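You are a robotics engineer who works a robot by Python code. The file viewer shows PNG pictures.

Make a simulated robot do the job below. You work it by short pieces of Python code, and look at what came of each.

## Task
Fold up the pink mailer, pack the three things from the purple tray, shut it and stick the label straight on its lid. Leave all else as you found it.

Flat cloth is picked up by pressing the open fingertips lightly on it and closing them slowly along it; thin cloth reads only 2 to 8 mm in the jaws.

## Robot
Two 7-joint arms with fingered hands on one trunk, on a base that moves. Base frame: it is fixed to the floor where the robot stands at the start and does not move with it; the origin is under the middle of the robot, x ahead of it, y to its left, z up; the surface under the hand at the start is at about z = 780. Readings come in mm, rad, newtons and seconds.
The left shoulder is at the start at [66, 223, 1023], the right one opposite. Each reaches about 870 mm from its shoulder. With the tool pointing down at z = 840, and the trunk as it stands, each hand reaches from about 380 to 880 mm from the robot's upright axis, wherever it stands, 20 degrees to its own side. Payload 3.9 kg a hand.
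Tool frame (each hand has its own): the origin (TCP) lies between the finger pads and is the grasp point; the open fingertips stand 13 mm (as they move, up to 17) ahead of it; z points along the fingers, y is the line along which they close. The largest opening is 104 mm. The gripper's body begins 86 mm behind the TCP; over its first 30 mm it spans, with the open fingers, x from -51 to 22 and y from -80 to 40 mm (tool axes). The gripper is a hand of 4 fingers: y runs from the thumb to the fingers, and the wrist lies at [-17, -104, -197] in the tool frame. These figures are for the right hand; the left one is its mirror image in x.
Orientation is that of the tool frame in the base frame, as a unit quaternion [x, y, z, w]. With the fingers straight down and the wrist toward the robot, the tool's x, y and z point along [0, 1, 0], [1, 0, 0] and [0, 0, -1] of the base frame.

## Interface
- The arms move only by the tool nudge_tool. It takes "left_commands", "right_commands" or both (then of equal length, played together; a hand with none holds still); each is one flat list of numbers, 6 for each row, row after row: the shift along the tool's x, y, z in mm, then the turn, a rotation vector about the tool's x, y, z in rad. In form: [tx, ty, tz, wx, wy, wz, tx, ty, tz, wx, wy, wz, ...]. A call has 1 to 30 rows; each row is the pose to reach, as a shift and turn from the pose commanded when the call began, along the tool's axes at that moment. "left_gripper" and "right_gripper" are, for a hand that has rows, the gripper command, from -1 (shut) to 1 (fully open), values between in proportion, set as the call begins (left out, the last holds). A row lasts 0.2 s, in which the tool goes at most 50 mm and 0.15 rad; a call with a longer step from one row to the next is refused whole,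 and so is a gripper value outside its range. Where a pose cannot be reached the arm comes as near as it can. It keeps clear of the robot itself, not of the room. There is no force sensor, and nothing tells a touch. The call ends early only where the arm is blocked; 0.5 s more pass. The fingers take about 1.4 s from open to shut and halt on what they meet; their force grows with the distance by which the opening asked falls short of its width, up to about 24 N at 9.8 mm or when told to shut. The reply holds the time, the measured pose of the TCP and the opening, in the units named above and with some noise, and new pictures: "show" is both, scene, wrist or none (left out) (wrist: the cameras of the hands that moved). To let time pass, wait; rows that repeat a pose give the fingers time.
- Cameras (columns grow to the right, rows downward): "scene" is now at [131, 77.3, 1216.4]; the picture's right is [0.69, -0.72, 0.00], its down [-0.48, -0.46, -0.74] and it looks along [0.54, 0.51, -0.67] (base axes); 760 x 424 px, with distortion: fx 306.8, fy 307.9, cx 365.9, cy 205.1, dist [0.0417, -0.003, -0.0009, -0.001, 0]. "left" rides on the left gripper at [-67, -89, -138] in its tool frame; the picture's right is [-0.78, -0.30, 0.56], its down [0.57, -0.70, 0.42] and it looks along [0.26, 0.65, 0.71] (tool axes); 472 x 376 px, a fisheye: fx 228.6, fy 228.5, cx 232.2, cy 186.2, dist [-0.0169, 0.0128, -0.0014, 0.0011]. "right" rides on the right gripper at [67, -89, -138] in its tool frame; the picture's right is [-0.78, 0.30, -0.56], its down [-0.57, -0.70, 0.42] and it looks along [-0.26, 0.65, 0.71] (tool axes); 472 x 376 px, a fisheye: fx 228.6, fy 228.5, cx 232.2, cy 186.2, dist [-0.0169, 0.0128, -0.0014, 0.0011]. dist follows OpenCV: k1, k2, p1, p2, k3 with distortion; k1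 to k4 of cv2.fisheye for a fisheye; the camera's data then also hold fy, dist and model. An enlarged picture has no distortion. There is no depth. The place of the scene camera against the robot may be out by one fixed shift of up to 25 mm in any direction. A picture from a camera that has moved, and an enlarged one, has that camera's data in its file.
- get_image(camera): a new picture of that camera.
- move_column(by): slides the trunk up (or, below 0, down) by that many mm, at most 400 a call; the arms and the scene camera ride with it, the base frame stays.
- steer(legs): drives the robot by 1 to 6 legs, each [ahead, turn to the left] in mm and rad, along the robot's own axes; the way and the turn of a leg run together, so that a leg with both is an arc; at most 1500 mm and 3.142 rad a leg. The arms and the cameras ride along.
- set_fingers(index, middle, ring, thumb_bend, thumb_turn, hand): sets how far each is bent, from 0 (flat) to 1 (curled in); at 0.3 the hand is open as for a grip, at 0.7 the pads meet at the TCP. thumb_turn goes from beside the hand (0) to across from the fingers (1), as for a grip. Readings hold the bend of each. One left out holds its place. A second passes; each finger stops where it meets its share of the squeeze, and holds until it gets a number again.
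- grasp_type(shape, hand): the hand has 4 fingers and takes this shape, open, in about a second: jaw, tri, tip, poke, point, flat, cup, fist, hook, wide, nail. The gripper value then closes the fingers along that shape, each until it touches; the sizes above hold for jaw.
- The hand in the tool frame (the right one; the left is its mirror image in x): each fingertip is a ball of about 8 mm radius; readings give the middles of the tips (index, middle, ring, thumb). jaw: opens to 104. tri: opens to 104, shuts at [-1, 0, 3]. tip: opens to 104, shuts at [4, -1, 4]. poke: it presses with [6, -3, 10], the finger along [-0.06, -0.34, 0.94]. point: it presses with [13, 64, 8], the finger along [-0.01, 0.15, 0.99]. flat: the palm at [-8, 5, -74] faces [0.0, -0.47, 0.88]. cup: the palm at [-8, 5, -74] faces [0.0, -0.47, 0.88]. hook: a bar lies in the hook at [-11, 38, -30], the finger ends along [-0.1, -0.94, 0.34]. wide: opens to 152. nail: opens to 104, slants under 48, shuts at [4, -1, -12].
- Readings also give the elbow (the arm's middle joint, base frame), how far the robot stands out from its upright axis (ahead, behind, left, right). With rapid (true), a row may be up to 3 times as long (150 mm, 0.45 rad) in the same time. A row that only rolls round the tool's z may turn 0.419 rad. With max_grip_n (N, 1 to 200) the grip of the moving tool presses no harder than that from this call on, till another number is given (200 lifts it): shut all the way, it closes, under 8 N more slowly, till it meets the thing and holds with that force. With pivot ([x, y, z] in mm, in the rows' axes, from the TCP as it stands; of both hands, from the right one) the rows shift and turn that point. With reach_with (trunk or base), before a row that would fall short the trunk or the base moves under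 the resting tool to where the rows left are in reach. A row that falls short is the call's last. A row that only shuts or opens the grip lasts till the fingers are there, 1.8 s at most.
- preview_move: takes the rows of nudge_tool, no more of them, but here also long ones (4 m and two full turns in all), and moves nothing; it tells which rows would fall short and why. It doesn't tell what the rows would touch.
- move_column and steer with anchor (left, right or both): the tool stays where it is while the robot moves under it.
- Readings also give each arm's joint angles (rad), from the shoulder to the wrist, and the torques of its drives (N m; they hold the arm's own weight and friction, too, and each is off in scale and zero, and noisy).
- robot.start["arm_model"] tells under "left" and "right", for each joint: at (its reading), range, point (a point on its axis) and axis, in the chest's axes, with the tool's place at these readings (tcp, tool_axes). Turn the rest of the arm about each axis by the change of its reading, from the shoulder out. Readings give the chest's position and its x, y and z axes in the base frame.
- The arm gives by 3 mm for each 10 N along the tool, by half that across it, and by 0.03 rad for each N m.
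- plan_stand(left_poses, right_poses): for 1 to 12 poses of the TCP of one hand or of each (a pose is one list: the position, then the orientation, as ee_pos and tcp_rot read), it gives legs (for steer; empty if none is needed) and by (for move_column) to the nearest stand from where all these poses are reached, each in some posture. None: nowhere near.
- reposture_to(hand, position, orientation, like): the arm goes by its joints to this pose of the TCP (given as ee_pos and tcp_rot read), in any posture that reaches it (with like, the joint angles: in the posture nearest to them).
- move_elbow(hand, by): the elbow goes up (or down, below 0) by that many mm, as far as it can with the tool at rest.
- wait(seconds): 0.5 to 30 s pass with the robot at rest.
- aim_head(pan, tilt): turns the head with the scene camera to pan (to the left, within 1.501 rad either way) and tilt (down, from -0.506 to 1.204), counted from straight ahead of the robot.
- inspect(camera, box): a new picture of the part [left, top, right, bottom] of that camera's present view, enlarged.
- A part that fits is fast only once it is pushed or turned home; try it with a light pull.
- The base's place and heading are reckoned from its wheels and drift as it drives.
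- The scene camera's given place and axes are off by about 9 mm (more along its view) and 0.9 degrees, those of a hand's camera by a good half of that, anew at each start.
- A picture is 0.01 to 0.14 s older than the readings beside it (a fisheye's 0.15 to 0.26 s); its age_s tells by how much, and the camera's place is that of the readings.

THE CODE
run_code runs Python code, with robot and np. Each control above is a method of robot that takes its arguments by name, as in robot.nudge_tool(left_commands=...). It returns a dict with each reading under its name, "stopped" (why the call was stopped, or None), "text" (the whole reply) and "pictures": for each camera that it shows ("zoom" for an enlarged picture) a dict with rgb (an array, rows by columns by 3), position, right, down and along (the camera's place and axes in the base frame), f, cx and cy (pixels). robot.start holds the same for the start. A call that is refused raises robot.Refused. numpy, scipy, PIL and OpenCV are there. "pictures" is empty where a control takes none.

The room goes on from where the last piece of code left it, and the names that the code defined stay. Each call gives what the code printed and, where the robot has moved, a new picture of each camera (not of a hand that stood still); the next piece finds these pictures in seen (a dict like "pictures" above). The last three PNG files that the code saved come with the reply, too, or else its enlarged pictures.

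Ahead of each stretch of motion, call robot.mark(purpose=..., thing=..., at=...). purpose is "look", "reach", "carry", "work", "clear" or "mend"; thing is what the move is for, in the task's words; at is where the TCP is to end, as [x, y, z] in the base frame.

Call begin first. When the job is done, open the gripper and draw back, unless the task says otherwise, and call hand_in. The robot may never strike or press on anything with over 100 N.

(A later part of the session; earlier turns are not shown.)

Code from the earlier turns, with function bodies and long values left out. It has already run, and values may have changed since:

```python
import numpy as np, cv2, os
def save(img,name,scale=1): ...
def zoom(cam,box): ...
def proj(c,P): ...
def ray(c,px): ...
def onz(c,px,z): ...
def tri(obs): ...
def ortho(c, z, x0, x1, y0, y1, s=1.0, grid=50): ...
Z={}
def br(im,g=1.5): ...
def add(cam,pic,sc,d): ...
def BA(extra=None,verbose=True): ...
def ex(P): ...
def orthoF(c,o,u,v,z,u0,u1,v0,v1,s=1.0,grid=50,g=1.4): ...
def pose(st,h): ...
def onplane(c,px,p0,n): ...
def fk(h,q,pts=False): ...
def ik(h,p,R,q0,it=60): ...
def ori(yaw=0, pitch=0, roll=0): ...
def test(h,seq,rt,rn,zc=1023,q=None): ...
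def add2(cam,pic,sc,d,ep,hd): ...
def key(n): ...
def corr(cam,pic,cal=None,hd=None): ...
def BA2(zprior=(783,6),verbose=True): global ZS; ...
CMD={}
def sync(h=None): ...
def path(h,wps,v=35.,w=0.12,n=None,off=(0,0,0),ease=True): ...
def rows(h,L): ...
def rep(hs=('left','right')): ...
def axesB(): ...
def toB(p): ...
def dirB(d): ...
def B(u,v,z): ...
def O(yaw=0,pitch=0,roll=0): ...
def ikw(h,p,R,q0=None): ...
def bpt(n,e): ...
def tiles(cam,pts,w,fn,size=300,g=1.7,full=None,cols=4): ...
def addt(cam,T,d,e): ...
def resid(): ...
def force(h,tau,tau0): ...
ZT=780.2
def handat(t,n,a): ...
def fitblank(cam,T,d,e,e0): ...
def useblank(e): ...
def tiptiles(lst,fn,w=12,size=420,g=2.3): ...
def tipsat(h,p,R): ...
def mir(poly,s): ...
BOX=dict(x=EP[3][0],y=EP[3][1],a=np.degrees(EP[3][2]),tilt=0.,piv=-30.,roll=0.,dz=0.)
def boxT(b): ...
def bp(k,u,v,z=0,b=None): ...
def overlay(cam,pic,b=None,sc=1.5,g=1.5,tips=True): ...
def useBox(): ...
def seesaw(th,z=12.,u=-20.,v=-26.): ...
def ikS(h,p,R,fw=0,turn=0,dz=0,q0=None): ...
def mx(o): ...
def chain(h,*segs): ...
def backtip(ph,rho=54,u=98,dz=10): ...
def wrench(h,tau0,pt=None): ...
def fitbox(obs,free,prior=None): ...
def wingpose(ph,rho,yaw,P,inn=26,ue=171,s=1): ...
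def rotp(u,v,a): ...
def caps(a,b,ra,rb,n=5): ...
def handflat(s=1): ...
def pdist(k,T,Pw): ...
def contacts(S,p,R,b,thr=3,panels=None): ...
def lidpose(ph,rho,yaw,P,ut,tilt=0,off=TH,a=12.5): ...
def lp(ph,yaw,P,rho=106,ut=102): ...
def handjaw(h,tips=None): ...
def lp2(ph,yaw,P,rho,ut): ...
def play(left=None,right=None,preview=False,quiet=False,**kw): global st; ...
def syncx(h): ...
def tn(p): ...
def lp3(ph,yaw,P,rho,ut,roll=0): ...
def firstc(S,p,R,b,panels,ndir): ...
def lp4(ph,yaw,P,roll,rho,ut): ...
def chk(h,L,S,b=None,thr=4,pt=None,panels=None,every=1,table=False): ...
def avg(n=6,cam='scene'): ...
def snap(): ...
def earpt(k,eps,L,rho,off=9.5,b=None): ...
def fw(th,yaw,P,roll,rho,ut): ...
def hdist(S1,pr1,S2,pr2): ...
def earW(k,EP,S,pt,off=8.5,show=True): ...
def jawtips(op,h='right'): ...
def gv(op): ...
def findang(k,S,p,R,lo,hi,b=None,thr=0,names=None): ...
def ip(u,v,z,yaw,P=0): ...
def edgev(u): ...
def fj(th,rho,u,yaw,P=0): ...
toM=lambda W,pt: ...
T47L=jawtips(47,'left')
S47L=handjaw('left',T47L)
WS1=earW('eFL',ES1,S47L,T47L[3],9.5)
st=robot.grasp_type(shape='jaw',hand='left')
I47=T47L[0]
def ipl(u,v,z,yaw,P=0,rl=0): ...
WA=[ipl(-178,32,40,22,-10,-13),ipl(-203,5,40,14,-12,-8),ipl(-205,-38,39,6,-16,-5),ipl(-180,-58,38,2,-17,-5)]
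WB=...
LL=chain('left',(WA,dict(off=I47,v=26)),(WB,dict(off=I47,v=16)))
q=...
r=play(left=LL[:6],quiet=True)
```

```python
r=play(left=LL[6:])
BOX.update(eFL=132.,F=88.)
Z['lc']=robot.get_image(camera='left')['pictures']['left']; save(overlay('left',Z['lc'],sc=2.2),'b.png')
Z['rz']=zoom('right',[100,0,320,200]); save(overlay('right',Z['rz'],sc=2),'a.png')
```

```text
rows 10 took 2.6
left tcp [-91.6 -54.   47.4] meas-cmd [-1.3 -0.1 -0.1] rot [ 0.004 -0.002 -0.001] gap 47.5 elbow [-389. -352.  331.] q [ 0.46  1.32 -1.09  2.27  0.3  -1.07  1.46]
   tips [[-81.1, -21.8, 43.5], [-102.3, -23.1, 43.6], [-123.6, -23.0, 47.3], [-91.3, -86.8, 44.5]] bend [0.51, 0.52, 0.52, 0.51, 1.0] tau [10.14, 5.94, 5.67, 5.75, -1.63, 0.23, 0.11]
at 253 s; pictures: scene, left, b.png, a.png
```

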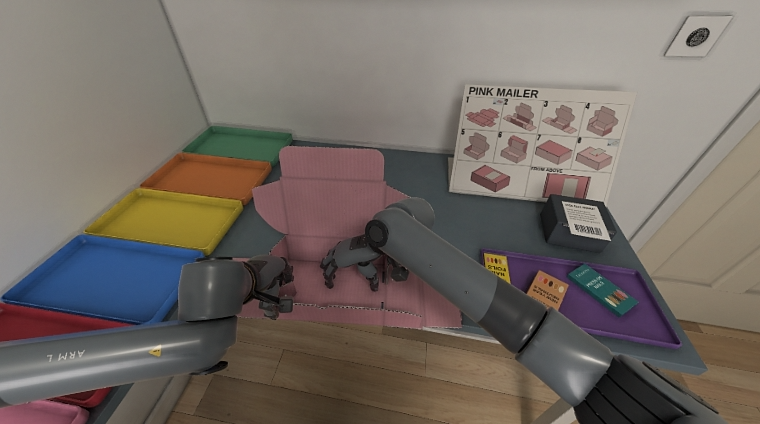

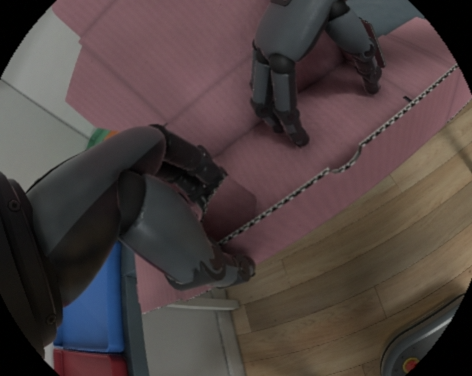

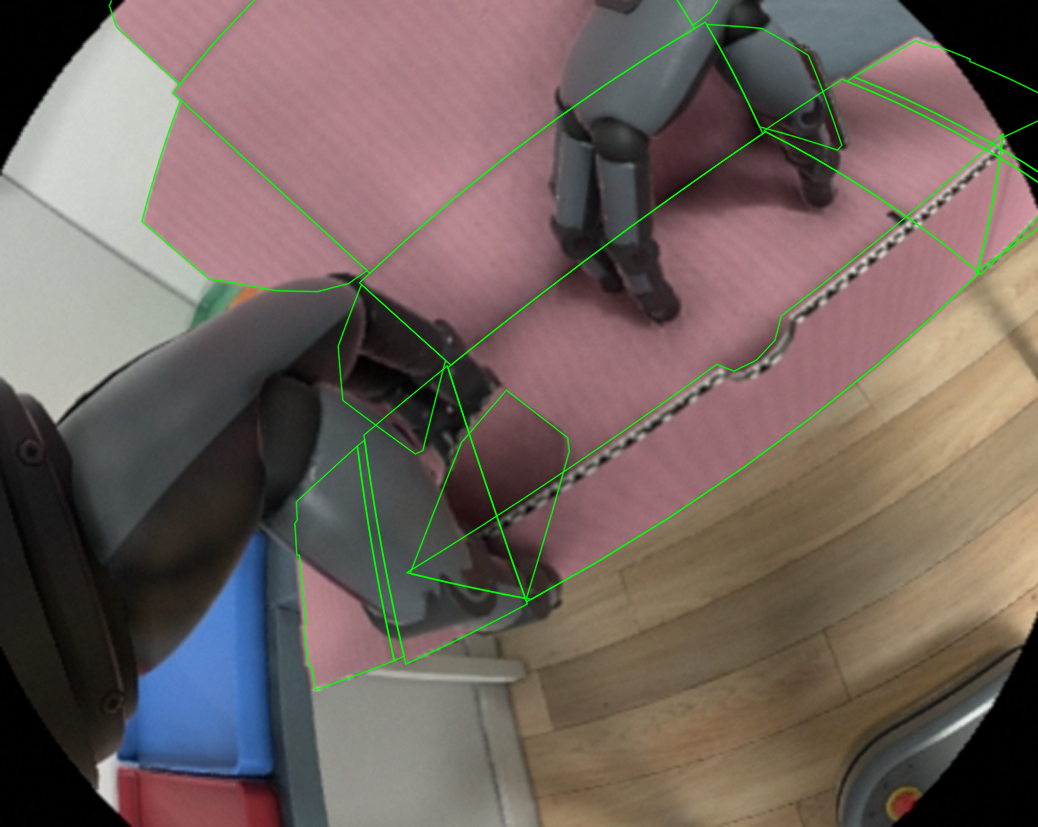

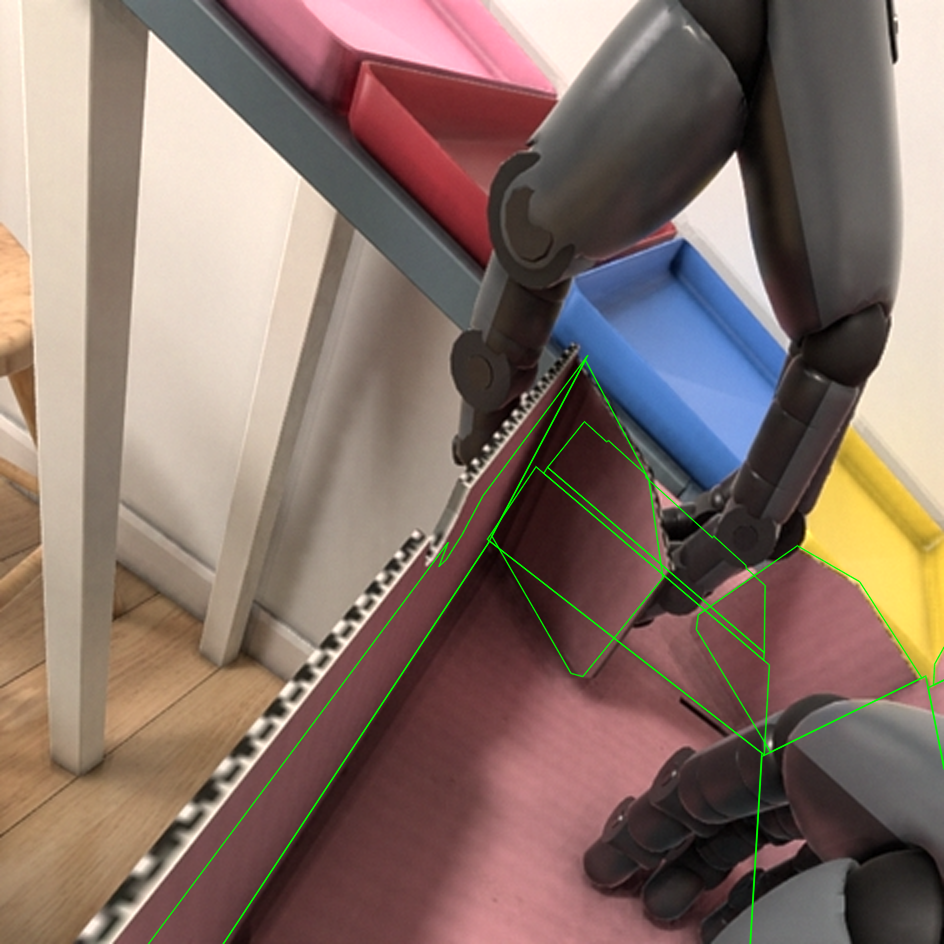

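```python
T27L=jawtips(27,'left'); S27L=handjaw('left',T27L)
R=O(0); pT=B(-88,-86.3,41); p=pT-R@T27L[3]
print(np.round(toB(p+R@T27L[0]),1),findang('eFL',S27L,p,R,-30,175))
r=play(left=[(p,R)]*3,left_gripper=gv(27))
BOX.update(eFL=152.,F=87.)
Z['lc']=robot.get_image(camera='left')['pictures']['left']; save(overlay('left',Z['lc'],sc=2.2),'b.png')
Z['rz']=zoom('right',[100,0,320,200]); save(overlay('right',Z['rz'],sc=2),'a.png')
```

```text
[-79.7 -42.5  39.7] (np.float64(150.0), {('index', 'eFL'): (-0.8, [-163, -110, -11])})
rows 3 took 1.9
left tcp [-87.4 -62.9  48.8] meas-cmd [0.6 1.2 2.4] rot [ 0.005 -0.004 -0.001] gap 27.2 elbow [-389. -353.  337.] q [ 0.47  1.34 -1.12  2.3   0.28 -1.08  1.49]
   tips [[-78.5, -39.1, 45.8], [-99.4, -44.5, 45.7], [-117.4, -46.5, 48.8], [-87.3, -80.9, 46.5]] bend [0.58, 0.62, 0.63, 0.61, 1.0] tau [11.06, 6.23, 5.86, 5.42, -1.59, 0.08, 0.04]
at 255 s; pictures: scene, left, b.png, a.png
```

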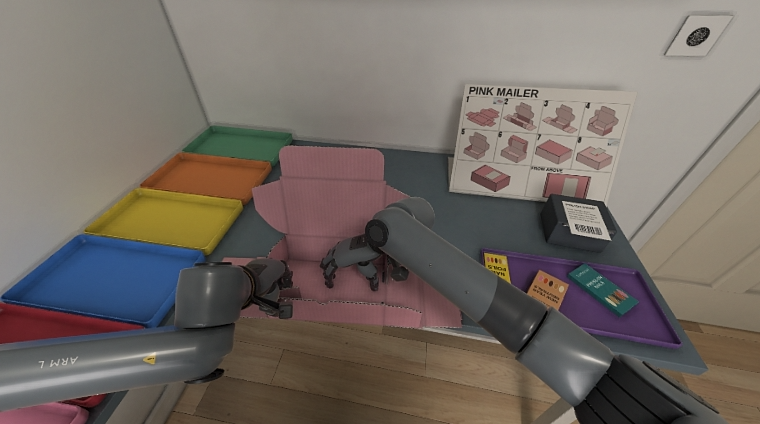

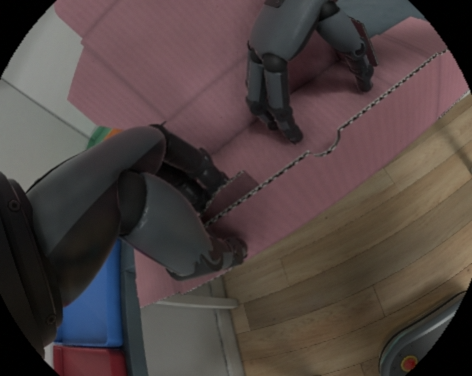

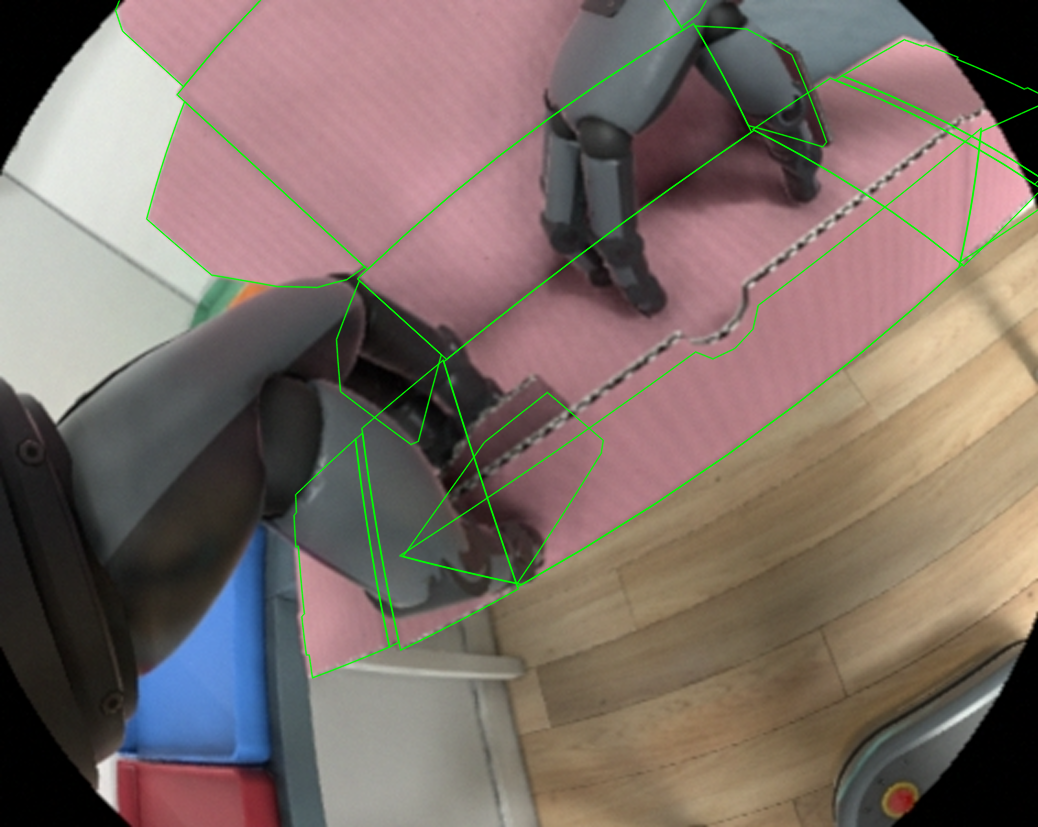

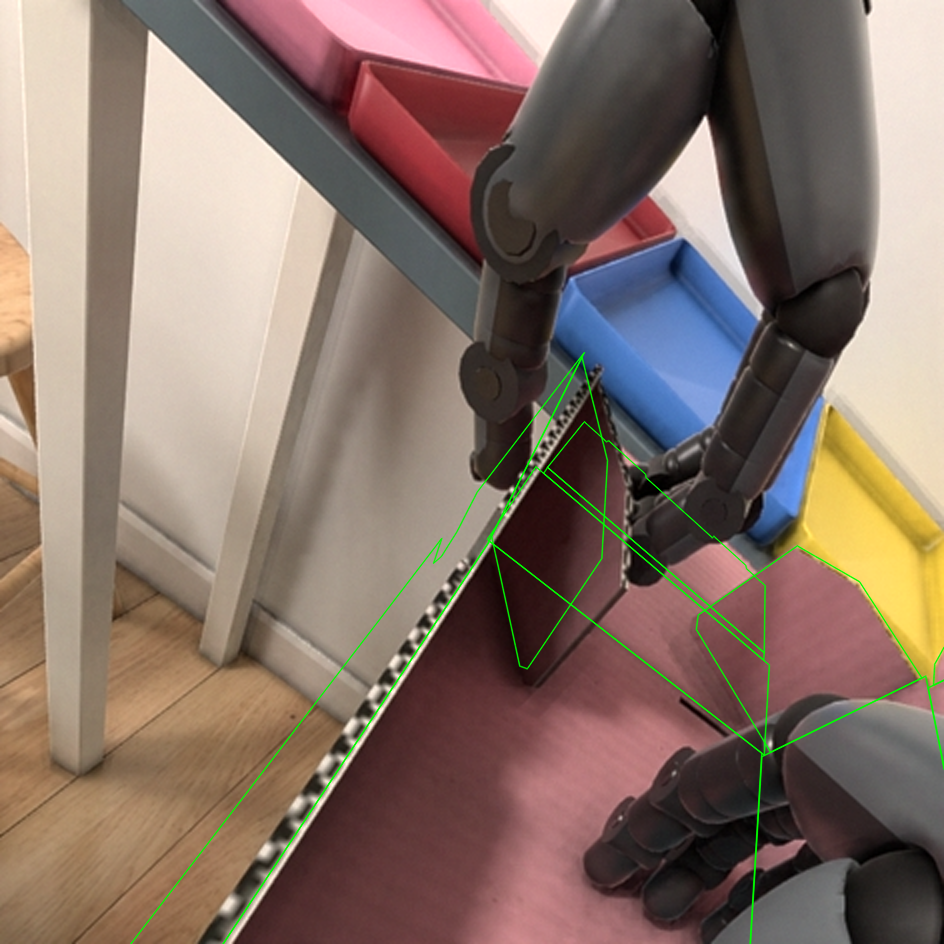

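```python
LL=path('left',[(B(-100,-67.5,46),O(7)),(B(-116,-68.5,45),O(16)),(B(-136,-69,44),O(20)),(B(-172,-78,42),O(18,-4))],v=13,w=0.1)
print(len(LL))
robot.mark(purpose='clear',thing='pink mailer: front left ear',at=[float(x) for x in np.round(LL[-1][0])])
r=play(left=LL)
BOX.update(eFL=88.,F=86.)
Z['lc']=robot.get_image(camera='left')['pictures']['left']; save(overlay('left',Z['lc'],sc=2.2),'b.png')
Z['rz']=zoom('right',[100,0,320,200]); save(overlay('right',Z['rz'],sc=2),'a.png')
Z['cur']=zoom('scene',[200,130,440,340]); save(overlay('scene',Z['cur']),'c.png')
```

```text
9
rows 9 took 2.3
left tcp [-173.1  -78.    43.9] meas-cmd [-1.1  0.   1.9] rot [ 0.008  0.002 -0.004] gap 26.1 elbow [-407. -394.  363.] q [ 0.27  1.49 -1.03  2.33  0.13 -1.13  1.8 ]
   tips [[-170.5, -55.0, 41.2], [-190.5, -61.3, 41.2], [-209.8, -67.1, 45.6], [-166.5, -98.3, 39.1]] bend [0.59, 0.6, 0.59, 0.6, 1.0] tau [8.3, 6.85, 5.07, 5.19, -1.52, -0.14, 0.05]
at 258 s; pictures: scene, left, b.png, a.png, c.png
```

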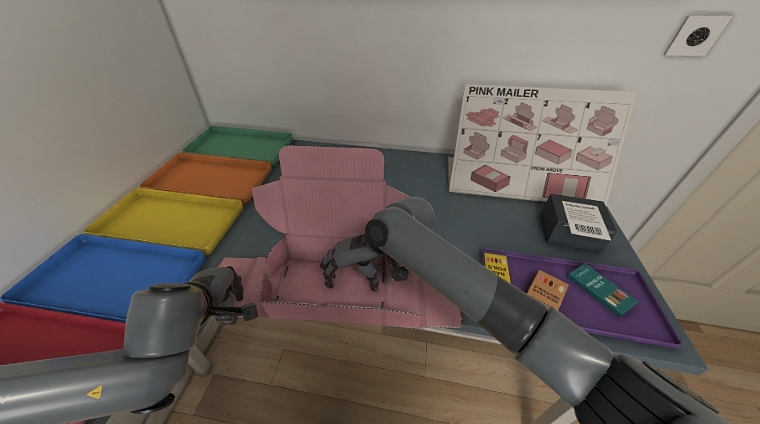

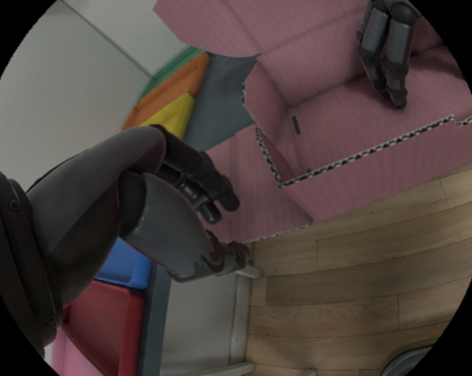

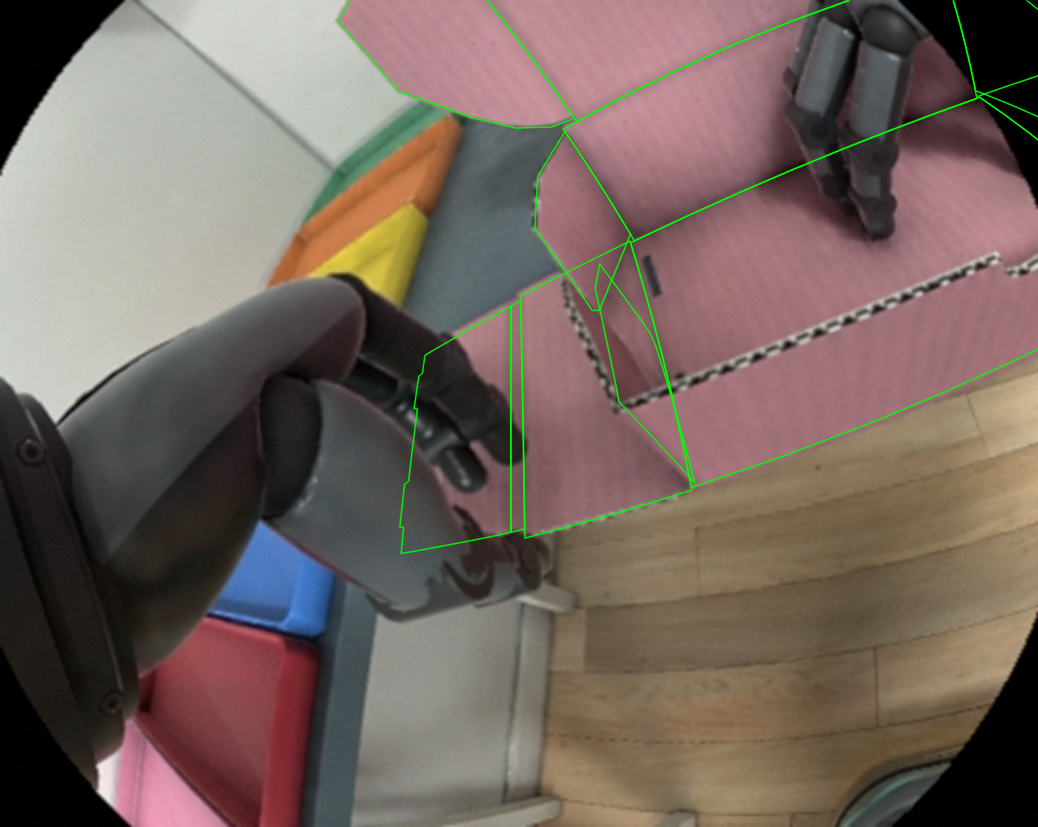

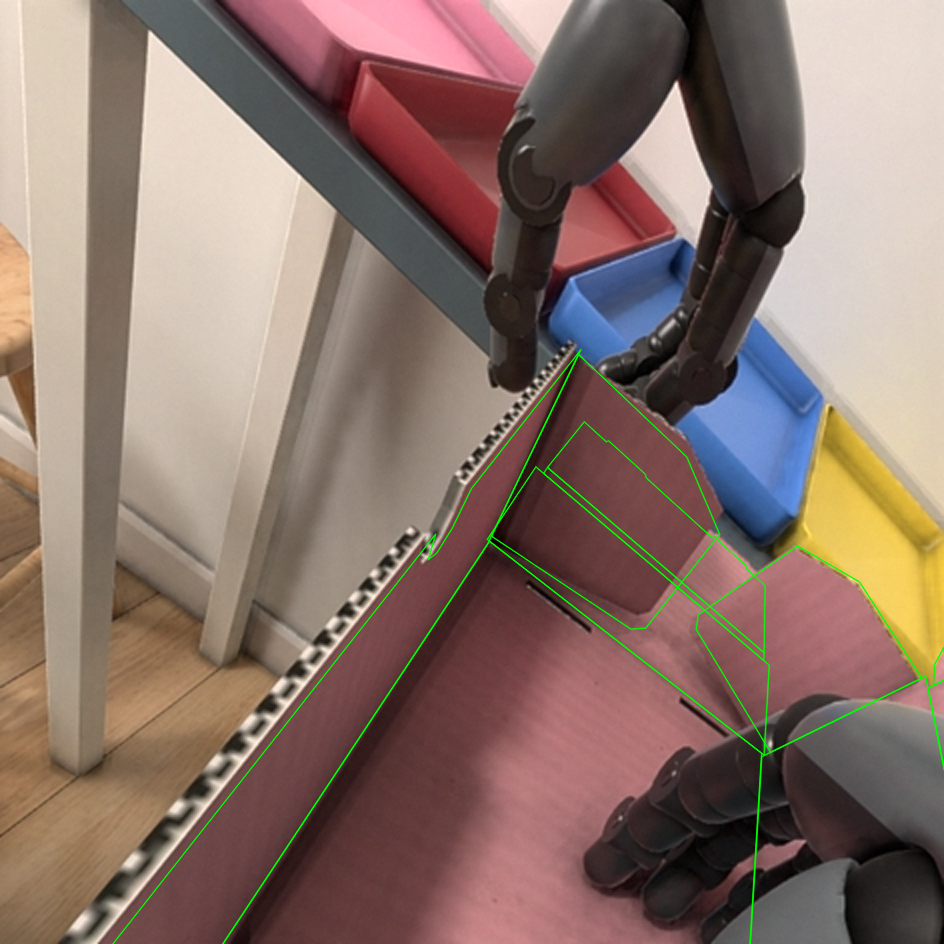

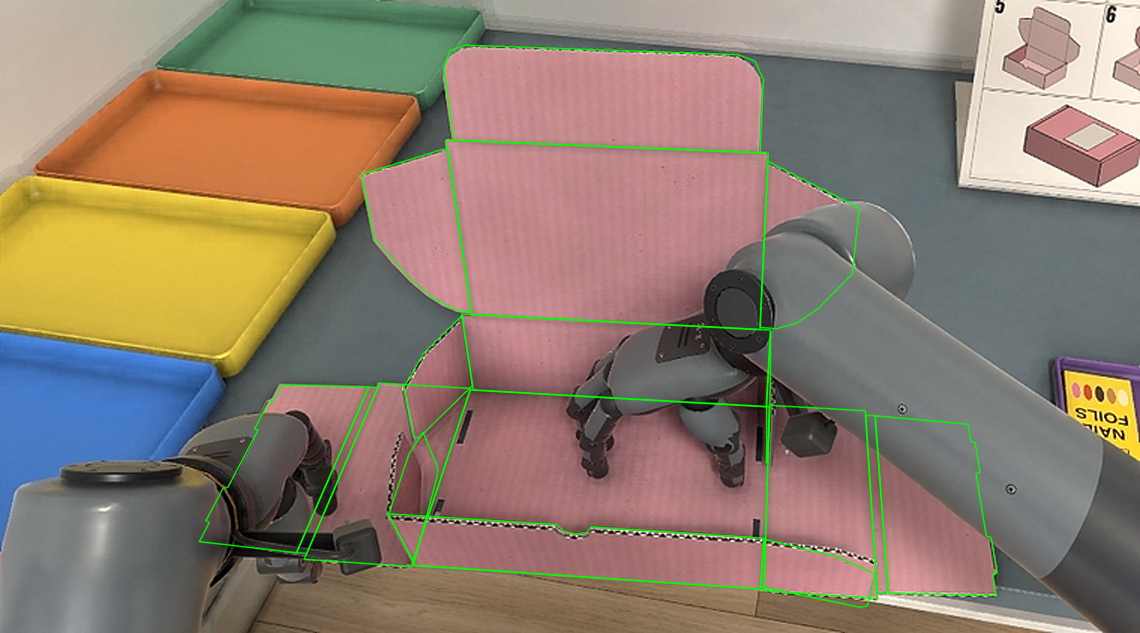

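```python
BOX.update(eFL=76.,F=85.5)
robot.mark(purpose='reach',thing='pink mailer: left side wall',at=[float(x) for x in np.round(B(-215,-130,-70))])
st=robot.grasp_type(shape='wide',hand='left'); print(st['left_fingertips'],st['left_bend'],st['left_finger_gap'])
print(robot.start['text'][:200] if 'text' in robot.start else '')
```

```text
[[-14.8, 82.3, -13.1], [10.4, 81.9, -10.6], [37.2, 78.0, -12.9], [-1.7, -75.3, -5.4]] [0.15, 0.17, 0.17, 0.0, 0.96] 139.5
time_s: 0.0
left_ee_pos: [357.9, 507.6, 965.2]
left_tcp_rot: [0.707, 0.707, 0.0, 0.0]
left_finger_gap: 103.8
left_shape: jaw
left_bend: [0.3, 0.3, 0.3, 0.3, 0.98]
left_fingertips: [[-12.7, 58.8, 2.9],
at 259 s; pictures: scene, left
```

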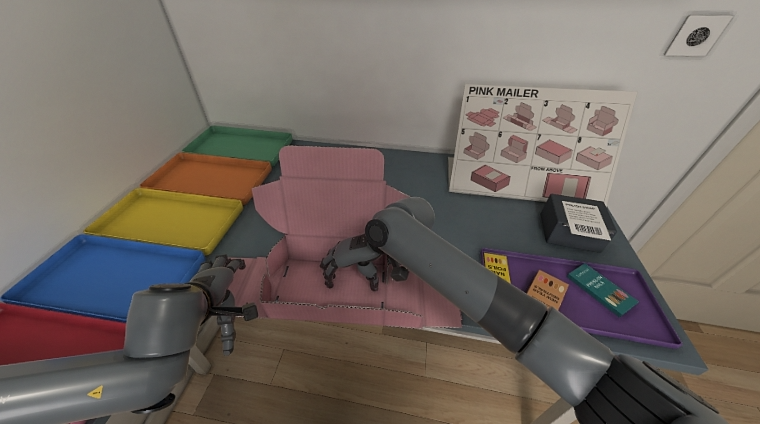

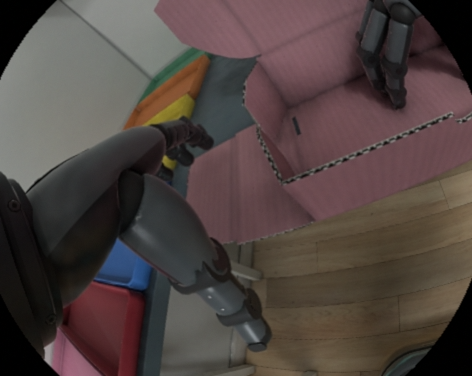

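```python
WT_=np.array([[14.8,84,-14],[-10.5,85,-12],[-37,83,-16],[0,-84,-11.]])
def wtips(op,h):
    if op<=104: return jawtips(op,h)
    f=(op-104)/48.; return ((1-f)*jawtips(104)+f*WT_+[0,0,3*np.sin(np.pi*f)])*[1 if h=='right' else -1,1,1]
def gw(op): return float(op/76.-1)
def sideb(s,phi,beta,b=None):
    b=dict(b or BOX); b.update({'o'+s:phi,'t'+s:beta/2,'i'+s:beta/2}); return b
def sidepose(h,op,phi,beta,sdist,v,yaw,P,rl=0,first=True):
    s='L' if h=='left' else 'R'; sg=-1 if h=='left' else 1
    b=sideb(s,phi,beta); T=wtips(op,h); S=handjaw(h,T); R=O(yaw*sg,P,rl*sg)
    p=bp('i'+s,sg*(199+sdist),v,-11.5,b)-R@T[0]; d=None
    if first:
        n=-boxT(b)['i'+s][0][:,2]
        p,d=firstc([x for x in S if x[0] in('index','middle','ring')],p+n*15,R,b,['o'+s,'t'+s,'i'+s],n)
    return p,R,b,S,T,d
def sidetab(S,p,R,el=None):
    """least clearance to the side table and its trays (t<-675, z<42) and to the main table top"""
    P=[(p+R@c,r) for n,c,r in S]
    if el is not None:
        w=P[-1][0]; P+=[(w+(el-w)*f,50) for f in np.linspace(0.2,1,5)]
    best=999
    for Pw,r in P:
        t,n=tn(Pw); z=Pw[2]-ZT
        best=min(best,np.hypot(max(t+675,0),max(z-42,0,-45-z))-r,np.hypot(max(314.5-n,0),max(z,0,-120-z))-r)
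    return round(best)
def rep_side(h,A):
    q=None; out=[]; o='right' if h=='left' else 'left'; s='L' if h=='left' else 'R'
    for a in A:
        p,R,b,S,T,d=sidepose(h,*a); q,e,er,el=ikw(h,p,R,q); out.append((p,R))
        c={k[0]+'-'+k[1]:float(v[0]) for k,v in contacts(S,p,R,b,6).items() if k[1]!='table' and not(d and k[0]==d[1] and k[1] in('i'+s,'t'+s))}
        print(a[:3],'idx',np.round(toB(p+R@T[0])).astype(int),'th',np.round(toB(p+R@T[3])).astype(int),'e%.0f'%e,np.round(q,1),'el',np.round(toB(el)).astype(int),'tab',sidetab(S,p,R,el),'oh',hdist(S,(p,R),handjaw(o),pose(st,o))[0],d and (d[1],d[2],d[3].astype(int).tolist()),c)
    return out
# yaw is given for the right hand (inward = +); the left one is mirrored
A1=[(152,-7,0,16,-52,-14,-38),(152,8,3,17,-52,-12,-38),(152,25,8,18,-52,-6,-37),(152,42,12,20,-50,4,-36),(152,58,16,24,-46,20,-35)]
o=rep_side('left',A1)
A2=[(70,70,20,30,-38,42,-36),(60,80,25,36,-25,66,-38),(50,88,30,42,-12,86,-42),(50,90,50,44,-8,90,-38),(50,90,75,44,-6,90,-32),(50,90,100,42,-5,90,-24)]
o=rep_side('left',A2)
```

```text
(152, -7, 0) idx [-211  -52  -36] th [-194 -182 -142] e0 [-0.3  0.9 -0.8  1.6 -1.3 -1.   2.4] el [-348 -510  215] tab 34 oh 206 ('middle', 'iL', [-234, -73, -12]) {'index-iL': 5.2, 'ring-iL': 5.4}
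(152, 8, 3) idx [-219  -52   -4] th [-206 -183 -109] e0 [-0.4  1.  -0.7  1.7 -1.3 -0.9  2.4] el [-359 -528  235] tab 30 oh 210 ('index', 'iL', [-214, -71, -12]) {'middle-iL': 1.3}
(152, 25, 8) idx [-218  -52   30] th [-219 -185  -74] e0 [-0.4  1.1 -0.6  1.8 -1.3 -0.8  2.4] el [-383 -529  275] tab 30 oh 205 ('index', 'iL', [-221, -71, -12]) {}
(152, 42, 12) idx [-203  -50   64] th [-227 -183  -37] e0 [-0.4  1.4 -0.6  1.9 -1.4 -0.7  2.6] el [-409 -501  336] tab 42 oh 189 ('index', 'iL', [-228, -69, -12]) {}
(152, 58, 16) idx [-178  -46   92] th [-238 -169   -7] e0 [ 0.1  1.7 -1.1  1.9 -1.6 -0.7  3. ] el [-415 -430  416] tab 40 oh 168 ('index', 'iL', [-223, -46, -12]) {}
(70, 70, 20) idx [-156  -38  109] th [-211  -84   60] e25 [ 1.3  1.8 -2.1  1.8 -2.2 -0.7  3. ] el [-399 -386  473] tab 86 oh 150 ('index', 'iL', [-229, -38, -12]) {}
(60, 80, 25) idx [-132  -25  121] th [-192  -41   75] e129 [ 1.9  1.3 -2.6  1.6 -2.1 -1.1  3. ] el [-330 -276  520] tab 71 oh 130 ('index', 'iL', [-235, -25, -11]) {}
(50, 88, 30) idx [-109  -12  126] th [-160   -6   83] e117 [ 1.7  1.  -2.6  1.2 -2.1 -1.5  3. ] el [-271 -211  489] tab 73 oh 105 ('index', 'iL', [-241, -12, -12]) {'middle-iL': 0.8, 'ring-iL': 5.9}
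(50, 90, 50) idx [-89  -8 121] th [-142    1   81] e129 [ 1.8  1.  -2.6  1.2 -2.2 -1.5  3. ] el [-251 -202  498] tab 71 oh 84 ('middle', 'iL', [-243, 12, -12]) {'index-iL': 0.5, 'ring-iL': 4.0}
(50, 90, 75) idx [-74  -6 105] th [-131    3   71] e147 [ 1.9  0.9 -2.6  1.3 -2.2 -1.3  3. ] el [-237 -201  515] tab 62 oh 63 ('middle', 'iL', [-243, 14, -11]) {'index-iL': 0.5, 'ring-iL': 3.8, 'thumb-oL': 1.0, 'thumb-tL': 3.8}
(50, 90, 100) idx [-69  -5  86] th [-131    4   60] e177 [ 1.9  0.9 -2.6  1.4 -2.2 -1.2  3. ] el [-222 -203  537] tab 51 oh 48 ('middle', 'iL', [-241, 15, -11]) {'index-iL': 0.4, 'ring-iL': 3.3, 'thumb-oL': 0.0}
at 259 s; pictures: none, as the robot has not moved
```

```python
A1=[(152,-8,0,16,-52,-8,-28),(152,8,3,17,-52,-6,-25),(152,25,8,18,-52,0,-20),(152,42,12,20,-50,8,-14),(152,56,16,24,-46,22,-9),(152,68,20,30,-38,42,-7),(152,79,25,36,-25,66,-10),(152,88,30,42,-12,86,-14)]
A2=[(50,90,45,44,-8,90,-36),(50,90,75,44,-6,90,-32),(50,90,100,42,-5,90,-24)]
o=rep_side('left',A1+A2)
```

```text
(152, -8, 0) idx [-209  -52  -47] th [-203 -200 -129] e0 [-0.4  1.  -0.7  1.7 -1.2 -0.7  2.3] el [-363 -522  239] tab 34 oh 207 ('middle', 'iL', [-234, -76, -10]) {}
(152, 8, 3) idx [-221  -52  -13] th [-220 -204  -87] e0 [-0.6  0.9 -0.4  1.9 -1.1 -0.5  2. ] el [-352 -571  243] tab 27 oh 212 ('middle', 'iL', [-244, -74, -11]) {'index-iL': 1.7}
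(152, 25, 8) idx [-222  -52   23] th [-237 -209  -37] e0 [-0.7  1.  -0.3  2.  -0.7 -0.4  1.6] el [-368 -581  277] tab 25 oh 209 ('index', 'iL', [-229, -75, -11]) {'middle-iL': 1.8}
(152, 42, 12) idx [-209  -50   60] th [-246 -209   16] e0 [-0.7  1.4 -0.2  2.2 -0.4 -0.4  1.5] el [-407 -543  356] tab 41 oh 194 ('index', 'iL', [-240, -71, -13]) {}
(152, 56, 16) idx [-183  -46   89] th [-259 -194   60] e0 [-0.9  1.6  0.   2.2 -0.  -0.2  1.3] el [-416 -498  428] tab 55 oh 173 ('index', 'iL', [-258, -69, -13]) {}
(152, 68, 20) idx [-160  -38  108] th [-282 -152   85] e0 [-0.2  1.9 -0.6  2.1  0.2  0.2  1.1] el [-401 -430  488] tab 46 oh 153 ('index', 'iL', [-229, -38, -11]) {}
(152, 79, 25) idx [-134  -25  120] th [-291  -79   88] e0 [ 0.3  1.6 -0.8  1.6 -0.6  0.8  1.5] el [-409 -398  395] tab 40 oh 131 ('index', 'iL', [-235, -25, -12]) {}
(152, 88, 30) idx [-110  -12  126] th [-273   -9   83] e0 [ 0.6  1.3 -1.   1.3 -0.6  1.2  1.3] el [-379 -325  352] tab 41 oh 104 ('middle', 'iL', [-239, 13, -12]) {'index-iL': 0.5, 'ring-iL': 5.8}
(50, 90, 45) idx [-93  -8 123] th [-147    1   85] e0 [ 0.6  1.2 -1.1  1.2 -0.3  1.3  1.1] el [-359 -308  317] tab 75 oh 88 ('middle', 'iL', [-243, 12, -11]) {'index-iL': 0.5, 'ring-iL': 4.0}
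(50, 90, 75) idx [-74  -6 105] th [-131    3   71] e0 [ 0.7  1.2 -1.1  1.2 -0.3  1.2  1.2] el [-355 -301  320] tab 62 oh 63 ('middle', 'iL', [-243, 14, -11]) {'index-iL': 0.5, 'ring-iL': 3.8, 'thumb-oL': 1.0, 'thumb-tL': 3.8}
(50, 90, 100) idx [-69  -5  86] th [-131    4   60] e0 [ 0.7  1.2 -1.2  1.2 -0.5  1.1  1.2] el [-355 -296  329] tab 51 oh 48 ('middle', 'iL', [-241, 15, -11]) {'index-iL': 0.4, 'ring-iL': 3.3, 'thumb-oL': 0.0}
at 259 s; pictures: none, as the robot has not moved
```

```python
A1=[(152,-8,0,16,-52,-8,-27),(152,8,3,17,-52,-6,-21),(152,25,8,18,-51,0,-11),(152,42,12,20,-48,10,-1),(152,56,16,24,-44,25,7),(152,68,20,30,-36,45,9),(152,79,25,36,-25,68,4),(152,88,30,42,-12,86,-8)]
A2=[(50,90,45,44,-8,90,-26),(50,90,75,44,-6,90,-30),(50,90,100,42,-5,90,-24)]
o=rep_side('left',A1+A2)
```

```text
(152, -8, 0) idx [-209  -52  -48] th [-203 -201 -127] e0 [-0.4  1.  -0.7  1.7 -1.2 -0.7  2.2] el [-363 -524  239] tab 34 oh 207 ('middle', 'iL', [-234, -75, -11]) {}
(152, 8, 3) idx [-222  -52  -19] th [-220 -208  -82] e0 [-0.6  1.  -0.4  1.9 -0.9 -0.5  1.9] el [-360 -564  252] tab 26 oh 214 ('middle', 'iL', [-245, -78, -7]) {'index-iL': 4.4}
(152, 25, 8) idx [-226  -51   16] th [-241 -215  -19] e0 [-0.6  1.4 -0.4  2.1 -0.4 -0.5  1.7] el [-409 -519  346] tab 20 oh 214 ('index', 'iL', [-235, -77, -9]) {'middle-iL': 5.2}
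(152, 42, 12) idx [-215  -48   55] th [-259 -211   49] e0 [-0.8  1.6 -0.1  2.3  0.2 -0.4  1.3] el [-416 -489  425] tab 34 oh 199 ('index', 'iL', [-251, -68, -13]) {}
(152, 56, 16) idx [-188  -44   87] th [-272 -189  105] e0 [-0.5  1.3  0.1  2.3  1.1 -1.   0.2] el [-406 -509  329] tab 70 oh 176 ('index', 'iL', [-263, -57, -13]) {}
(152, 68, 20) idx [-160  -36  108] th [-288 -143  131] e0 [-0.2  1.4  0.   2.2  1.5 -1.  -0.2] el [-415 -453  363] tab 84 oh 152 ('index', 'iL', [-229, -36, -11]) {}
(152, 79, 25) idx [-134  -25  120] th [-295  -74  129] e0 [ 0.1  1.3 -0.2  2.   1.7 -1.2 -0.7] el [-402 -401  332] tab 79 oh 131 ('index', 'iL', [-235, -25, -12]) {}
(152, 88, 30) idx [-110  -12  126] th [-276   -9  100] e0 [ 0.4  1.1 -0.3  1.6  1.9 -1.4 -1.2] el [-367 -345  290] tab 54 oh 104 ('middle', 'iL', [-239, 13, -12]) {'index-iL': 0.4, 'ring-iL': 5.6}
(50, 90, 45) idx [-93  -8 123] th [-153    1   95] e0 [ 0.4  0.9 -0.1  1.5  2.  -1.5 -1.3] el [-331 -333  240] tab 86 oh 88 ('middle', 'iL', [-243, 12, -11]) {'index-iL': 0.5, 'ring-iL': 3.8}
(50, 90, 75) idx [-74  -6 105] th [-133    3   73] e0 [ 0.4  0.8 -0.1  1.5  2.  -1.5 -1.3] el [-313 -332  222] tab 64 oh 63 ('middle', 'iL', [-243, 14, -11]) {'index-iL': 0.5, 'ring-iL': 3.9, 'thumb-oL': 2.1, 'thumb-tL': 3.8}
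(50, 90, 100) idx [-69  -5  86] th [-131    4   60] e0 [ 0.4  0.8 -0.2  1.5  1.9 -1.4 -1.3] el [-318 -329  229] tab 51 oh 48 ('middle', 'iL', [-241, 15, -11]) {'index-iL': 0.4, 'ring-iL': 3.3, 'thumb-oL': 0.0}
at 259 s; pictures: none, as the robot has not moved
```

```python
TW=wtips(152,'left'); SW=handjaw('left',TW); IW=TW[0]
WA=[(p+R@IW,R) for p,R in o[:8]]
LT_=path('left',[(B(-198,-60,38),O(14,-16)),(B(-205,-98,8),O(11,-24)),(B(-208,-98,-34),O(9,-27)),(B(-209,-72,-50),O(8,-27)),WA[0]],off=IW,v=30)
q=None
for p,R in LT_:
    q,e,er,el=ikw('left',p,R,q); print(np.round(toB(p+R@IW)),round(e),np.round(q,2),np.round(toB(el)),sidetab(SW,p,R,el),{k:v[0] for k,v in contacts(SW,p,R,BOX,8).items() if k[1]!='table'})
sv=CMD['left']; CMD['left']=LT_[-1]; LA=path('left',WA[1:],off=IW,v=20,w=0.115); CMD['left']=sv
print(len(LT_),len(LA))
r=play(left=LT_+LA,preview=True)
```

```text
[-188.  -13.   58.] 0 [-0.1   1.33 -0.71  2.33 -0.04 -1.14  1.66] [-403. -447.  313.] 48 {}
[-192.  -33.   50.] 0 [-0.33  1.2  -0.58  2.31 -0.24 -1.07  1.59] [-393. -497.  285.] 47 {}
[-197.  -55.   41.] 0 [-0.47  1.16 -0.56  2.26 -0.47 -0.97  1.67] [-387. -529.  283.] 51 {}
[-202.  -80.   27.] 0 [-0.56  1.17 -0.58  2.19 -0.73 -0.89  1.86] [-387. -547.  292.] 50 {}
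[-205.  -98.    9.] 0 [-0.57  1.17 -0.64  2.07 -0.98 -0.86  2.08] [-386. -550.  292.] 49 {}
[-206.  -98.  -18.] 0 [-0.52  1.11 -0.68  1.94 -1.12 -0.82  2.19] [-378. -549.  275.] 47 {}
[-209.  -95.  -39.] 0 [-0.49  1.06 -0.69  1.82 -1.23 -0.77  2.28] [-371. -547.  259.] 44 {}
[-209.  -72.  -50.] 0 [-0.47  0.96 -0.6   1.74 -1.26 -0.66  2.24] [-354. -551.  236.] 41 {}
[-209.  -52.  -48.] 0 [-0.49  0.84 -0.49  1.72 -1.27 -0.55  2.13] [-333. -562.  215.] 34 {}
9 21
30 rows; every row is in reach
at 259 s; pictures: scene
```

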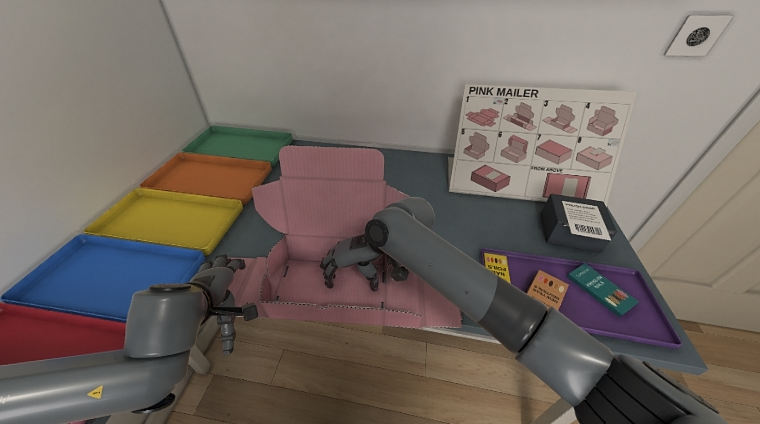

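```python
sv=CMD['left']; CMD['left']=LT_[-1]; LA=path('left',WA[1:4],off=IW,v=19,w=0.11); CMD['left']=sv
robot.mark(purpose='work',thing='pink mailer: left side wall',at=[float(x) for x in np.round(LA[-1][0])])
r=play(left=LT_+LA); rep(['right'])
BOX.update(sideb('L',42,14))
Z['lc']=robot.get_image(camera='left')['pictures']['left']; save(overlay('left',Z['lc'],sc=2.2),'b.png')
Z['rz']=zoom('right',[100,0,340,220]); save(overlay('right',Z['rz'],sc=2),'a.png')
Z['cur']=zoom('scene',[180,130,440,350]); save(overlay('scene',Z['cur']),'c.png')
```

```text
rows 16 took 4.7
left tcp [-244.7 -127.9   39.7] meas-cmd [-0.4 -0.   0. ] rot [ 0.007 -0.004  0.004] gap 151.8 elbow [-405. -431.  485.] q [ 0.12  1.94 -1.08  2.21 -0.34 -0.29  2.02]
   tips [[-215.3, -49.1, 56.1], [-241.4, -44.5, 55.8], [-267.2, -40.1, 58.0], [-258.6, -211.2, 51.6]] bend [0.13, 0.16, 0.13, 0.0, 0.96] tau [6.44, 8.6, 4.62, 2.39, -0.33, -0.3, 0.02]
right tcp [45.1 13.  14. ] meas-cmd [-0.9  5.  12. ] rot [ 0.008  0.008 -0.011] gap 82.2 elbow [ 365. -259.  227.] q [ 0.82  0.31 -0.88  1.36  1.2  -1.1  -0.65]
   tips [[-1.6, 8.3, 9.6], [-0.6, 28.4, 11.7], [2.8, 51.6, 13.3], [93.5, 7.4, 10.5]] bend [0.4, 0.39, 0.4, 0.38, 0.98] tau [4.82, 2.88, -2.27, -0.49, -0.58, -1.14, -0.22]
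at 263 s; pictures: scene, left, b.png, a.png, c.png
```

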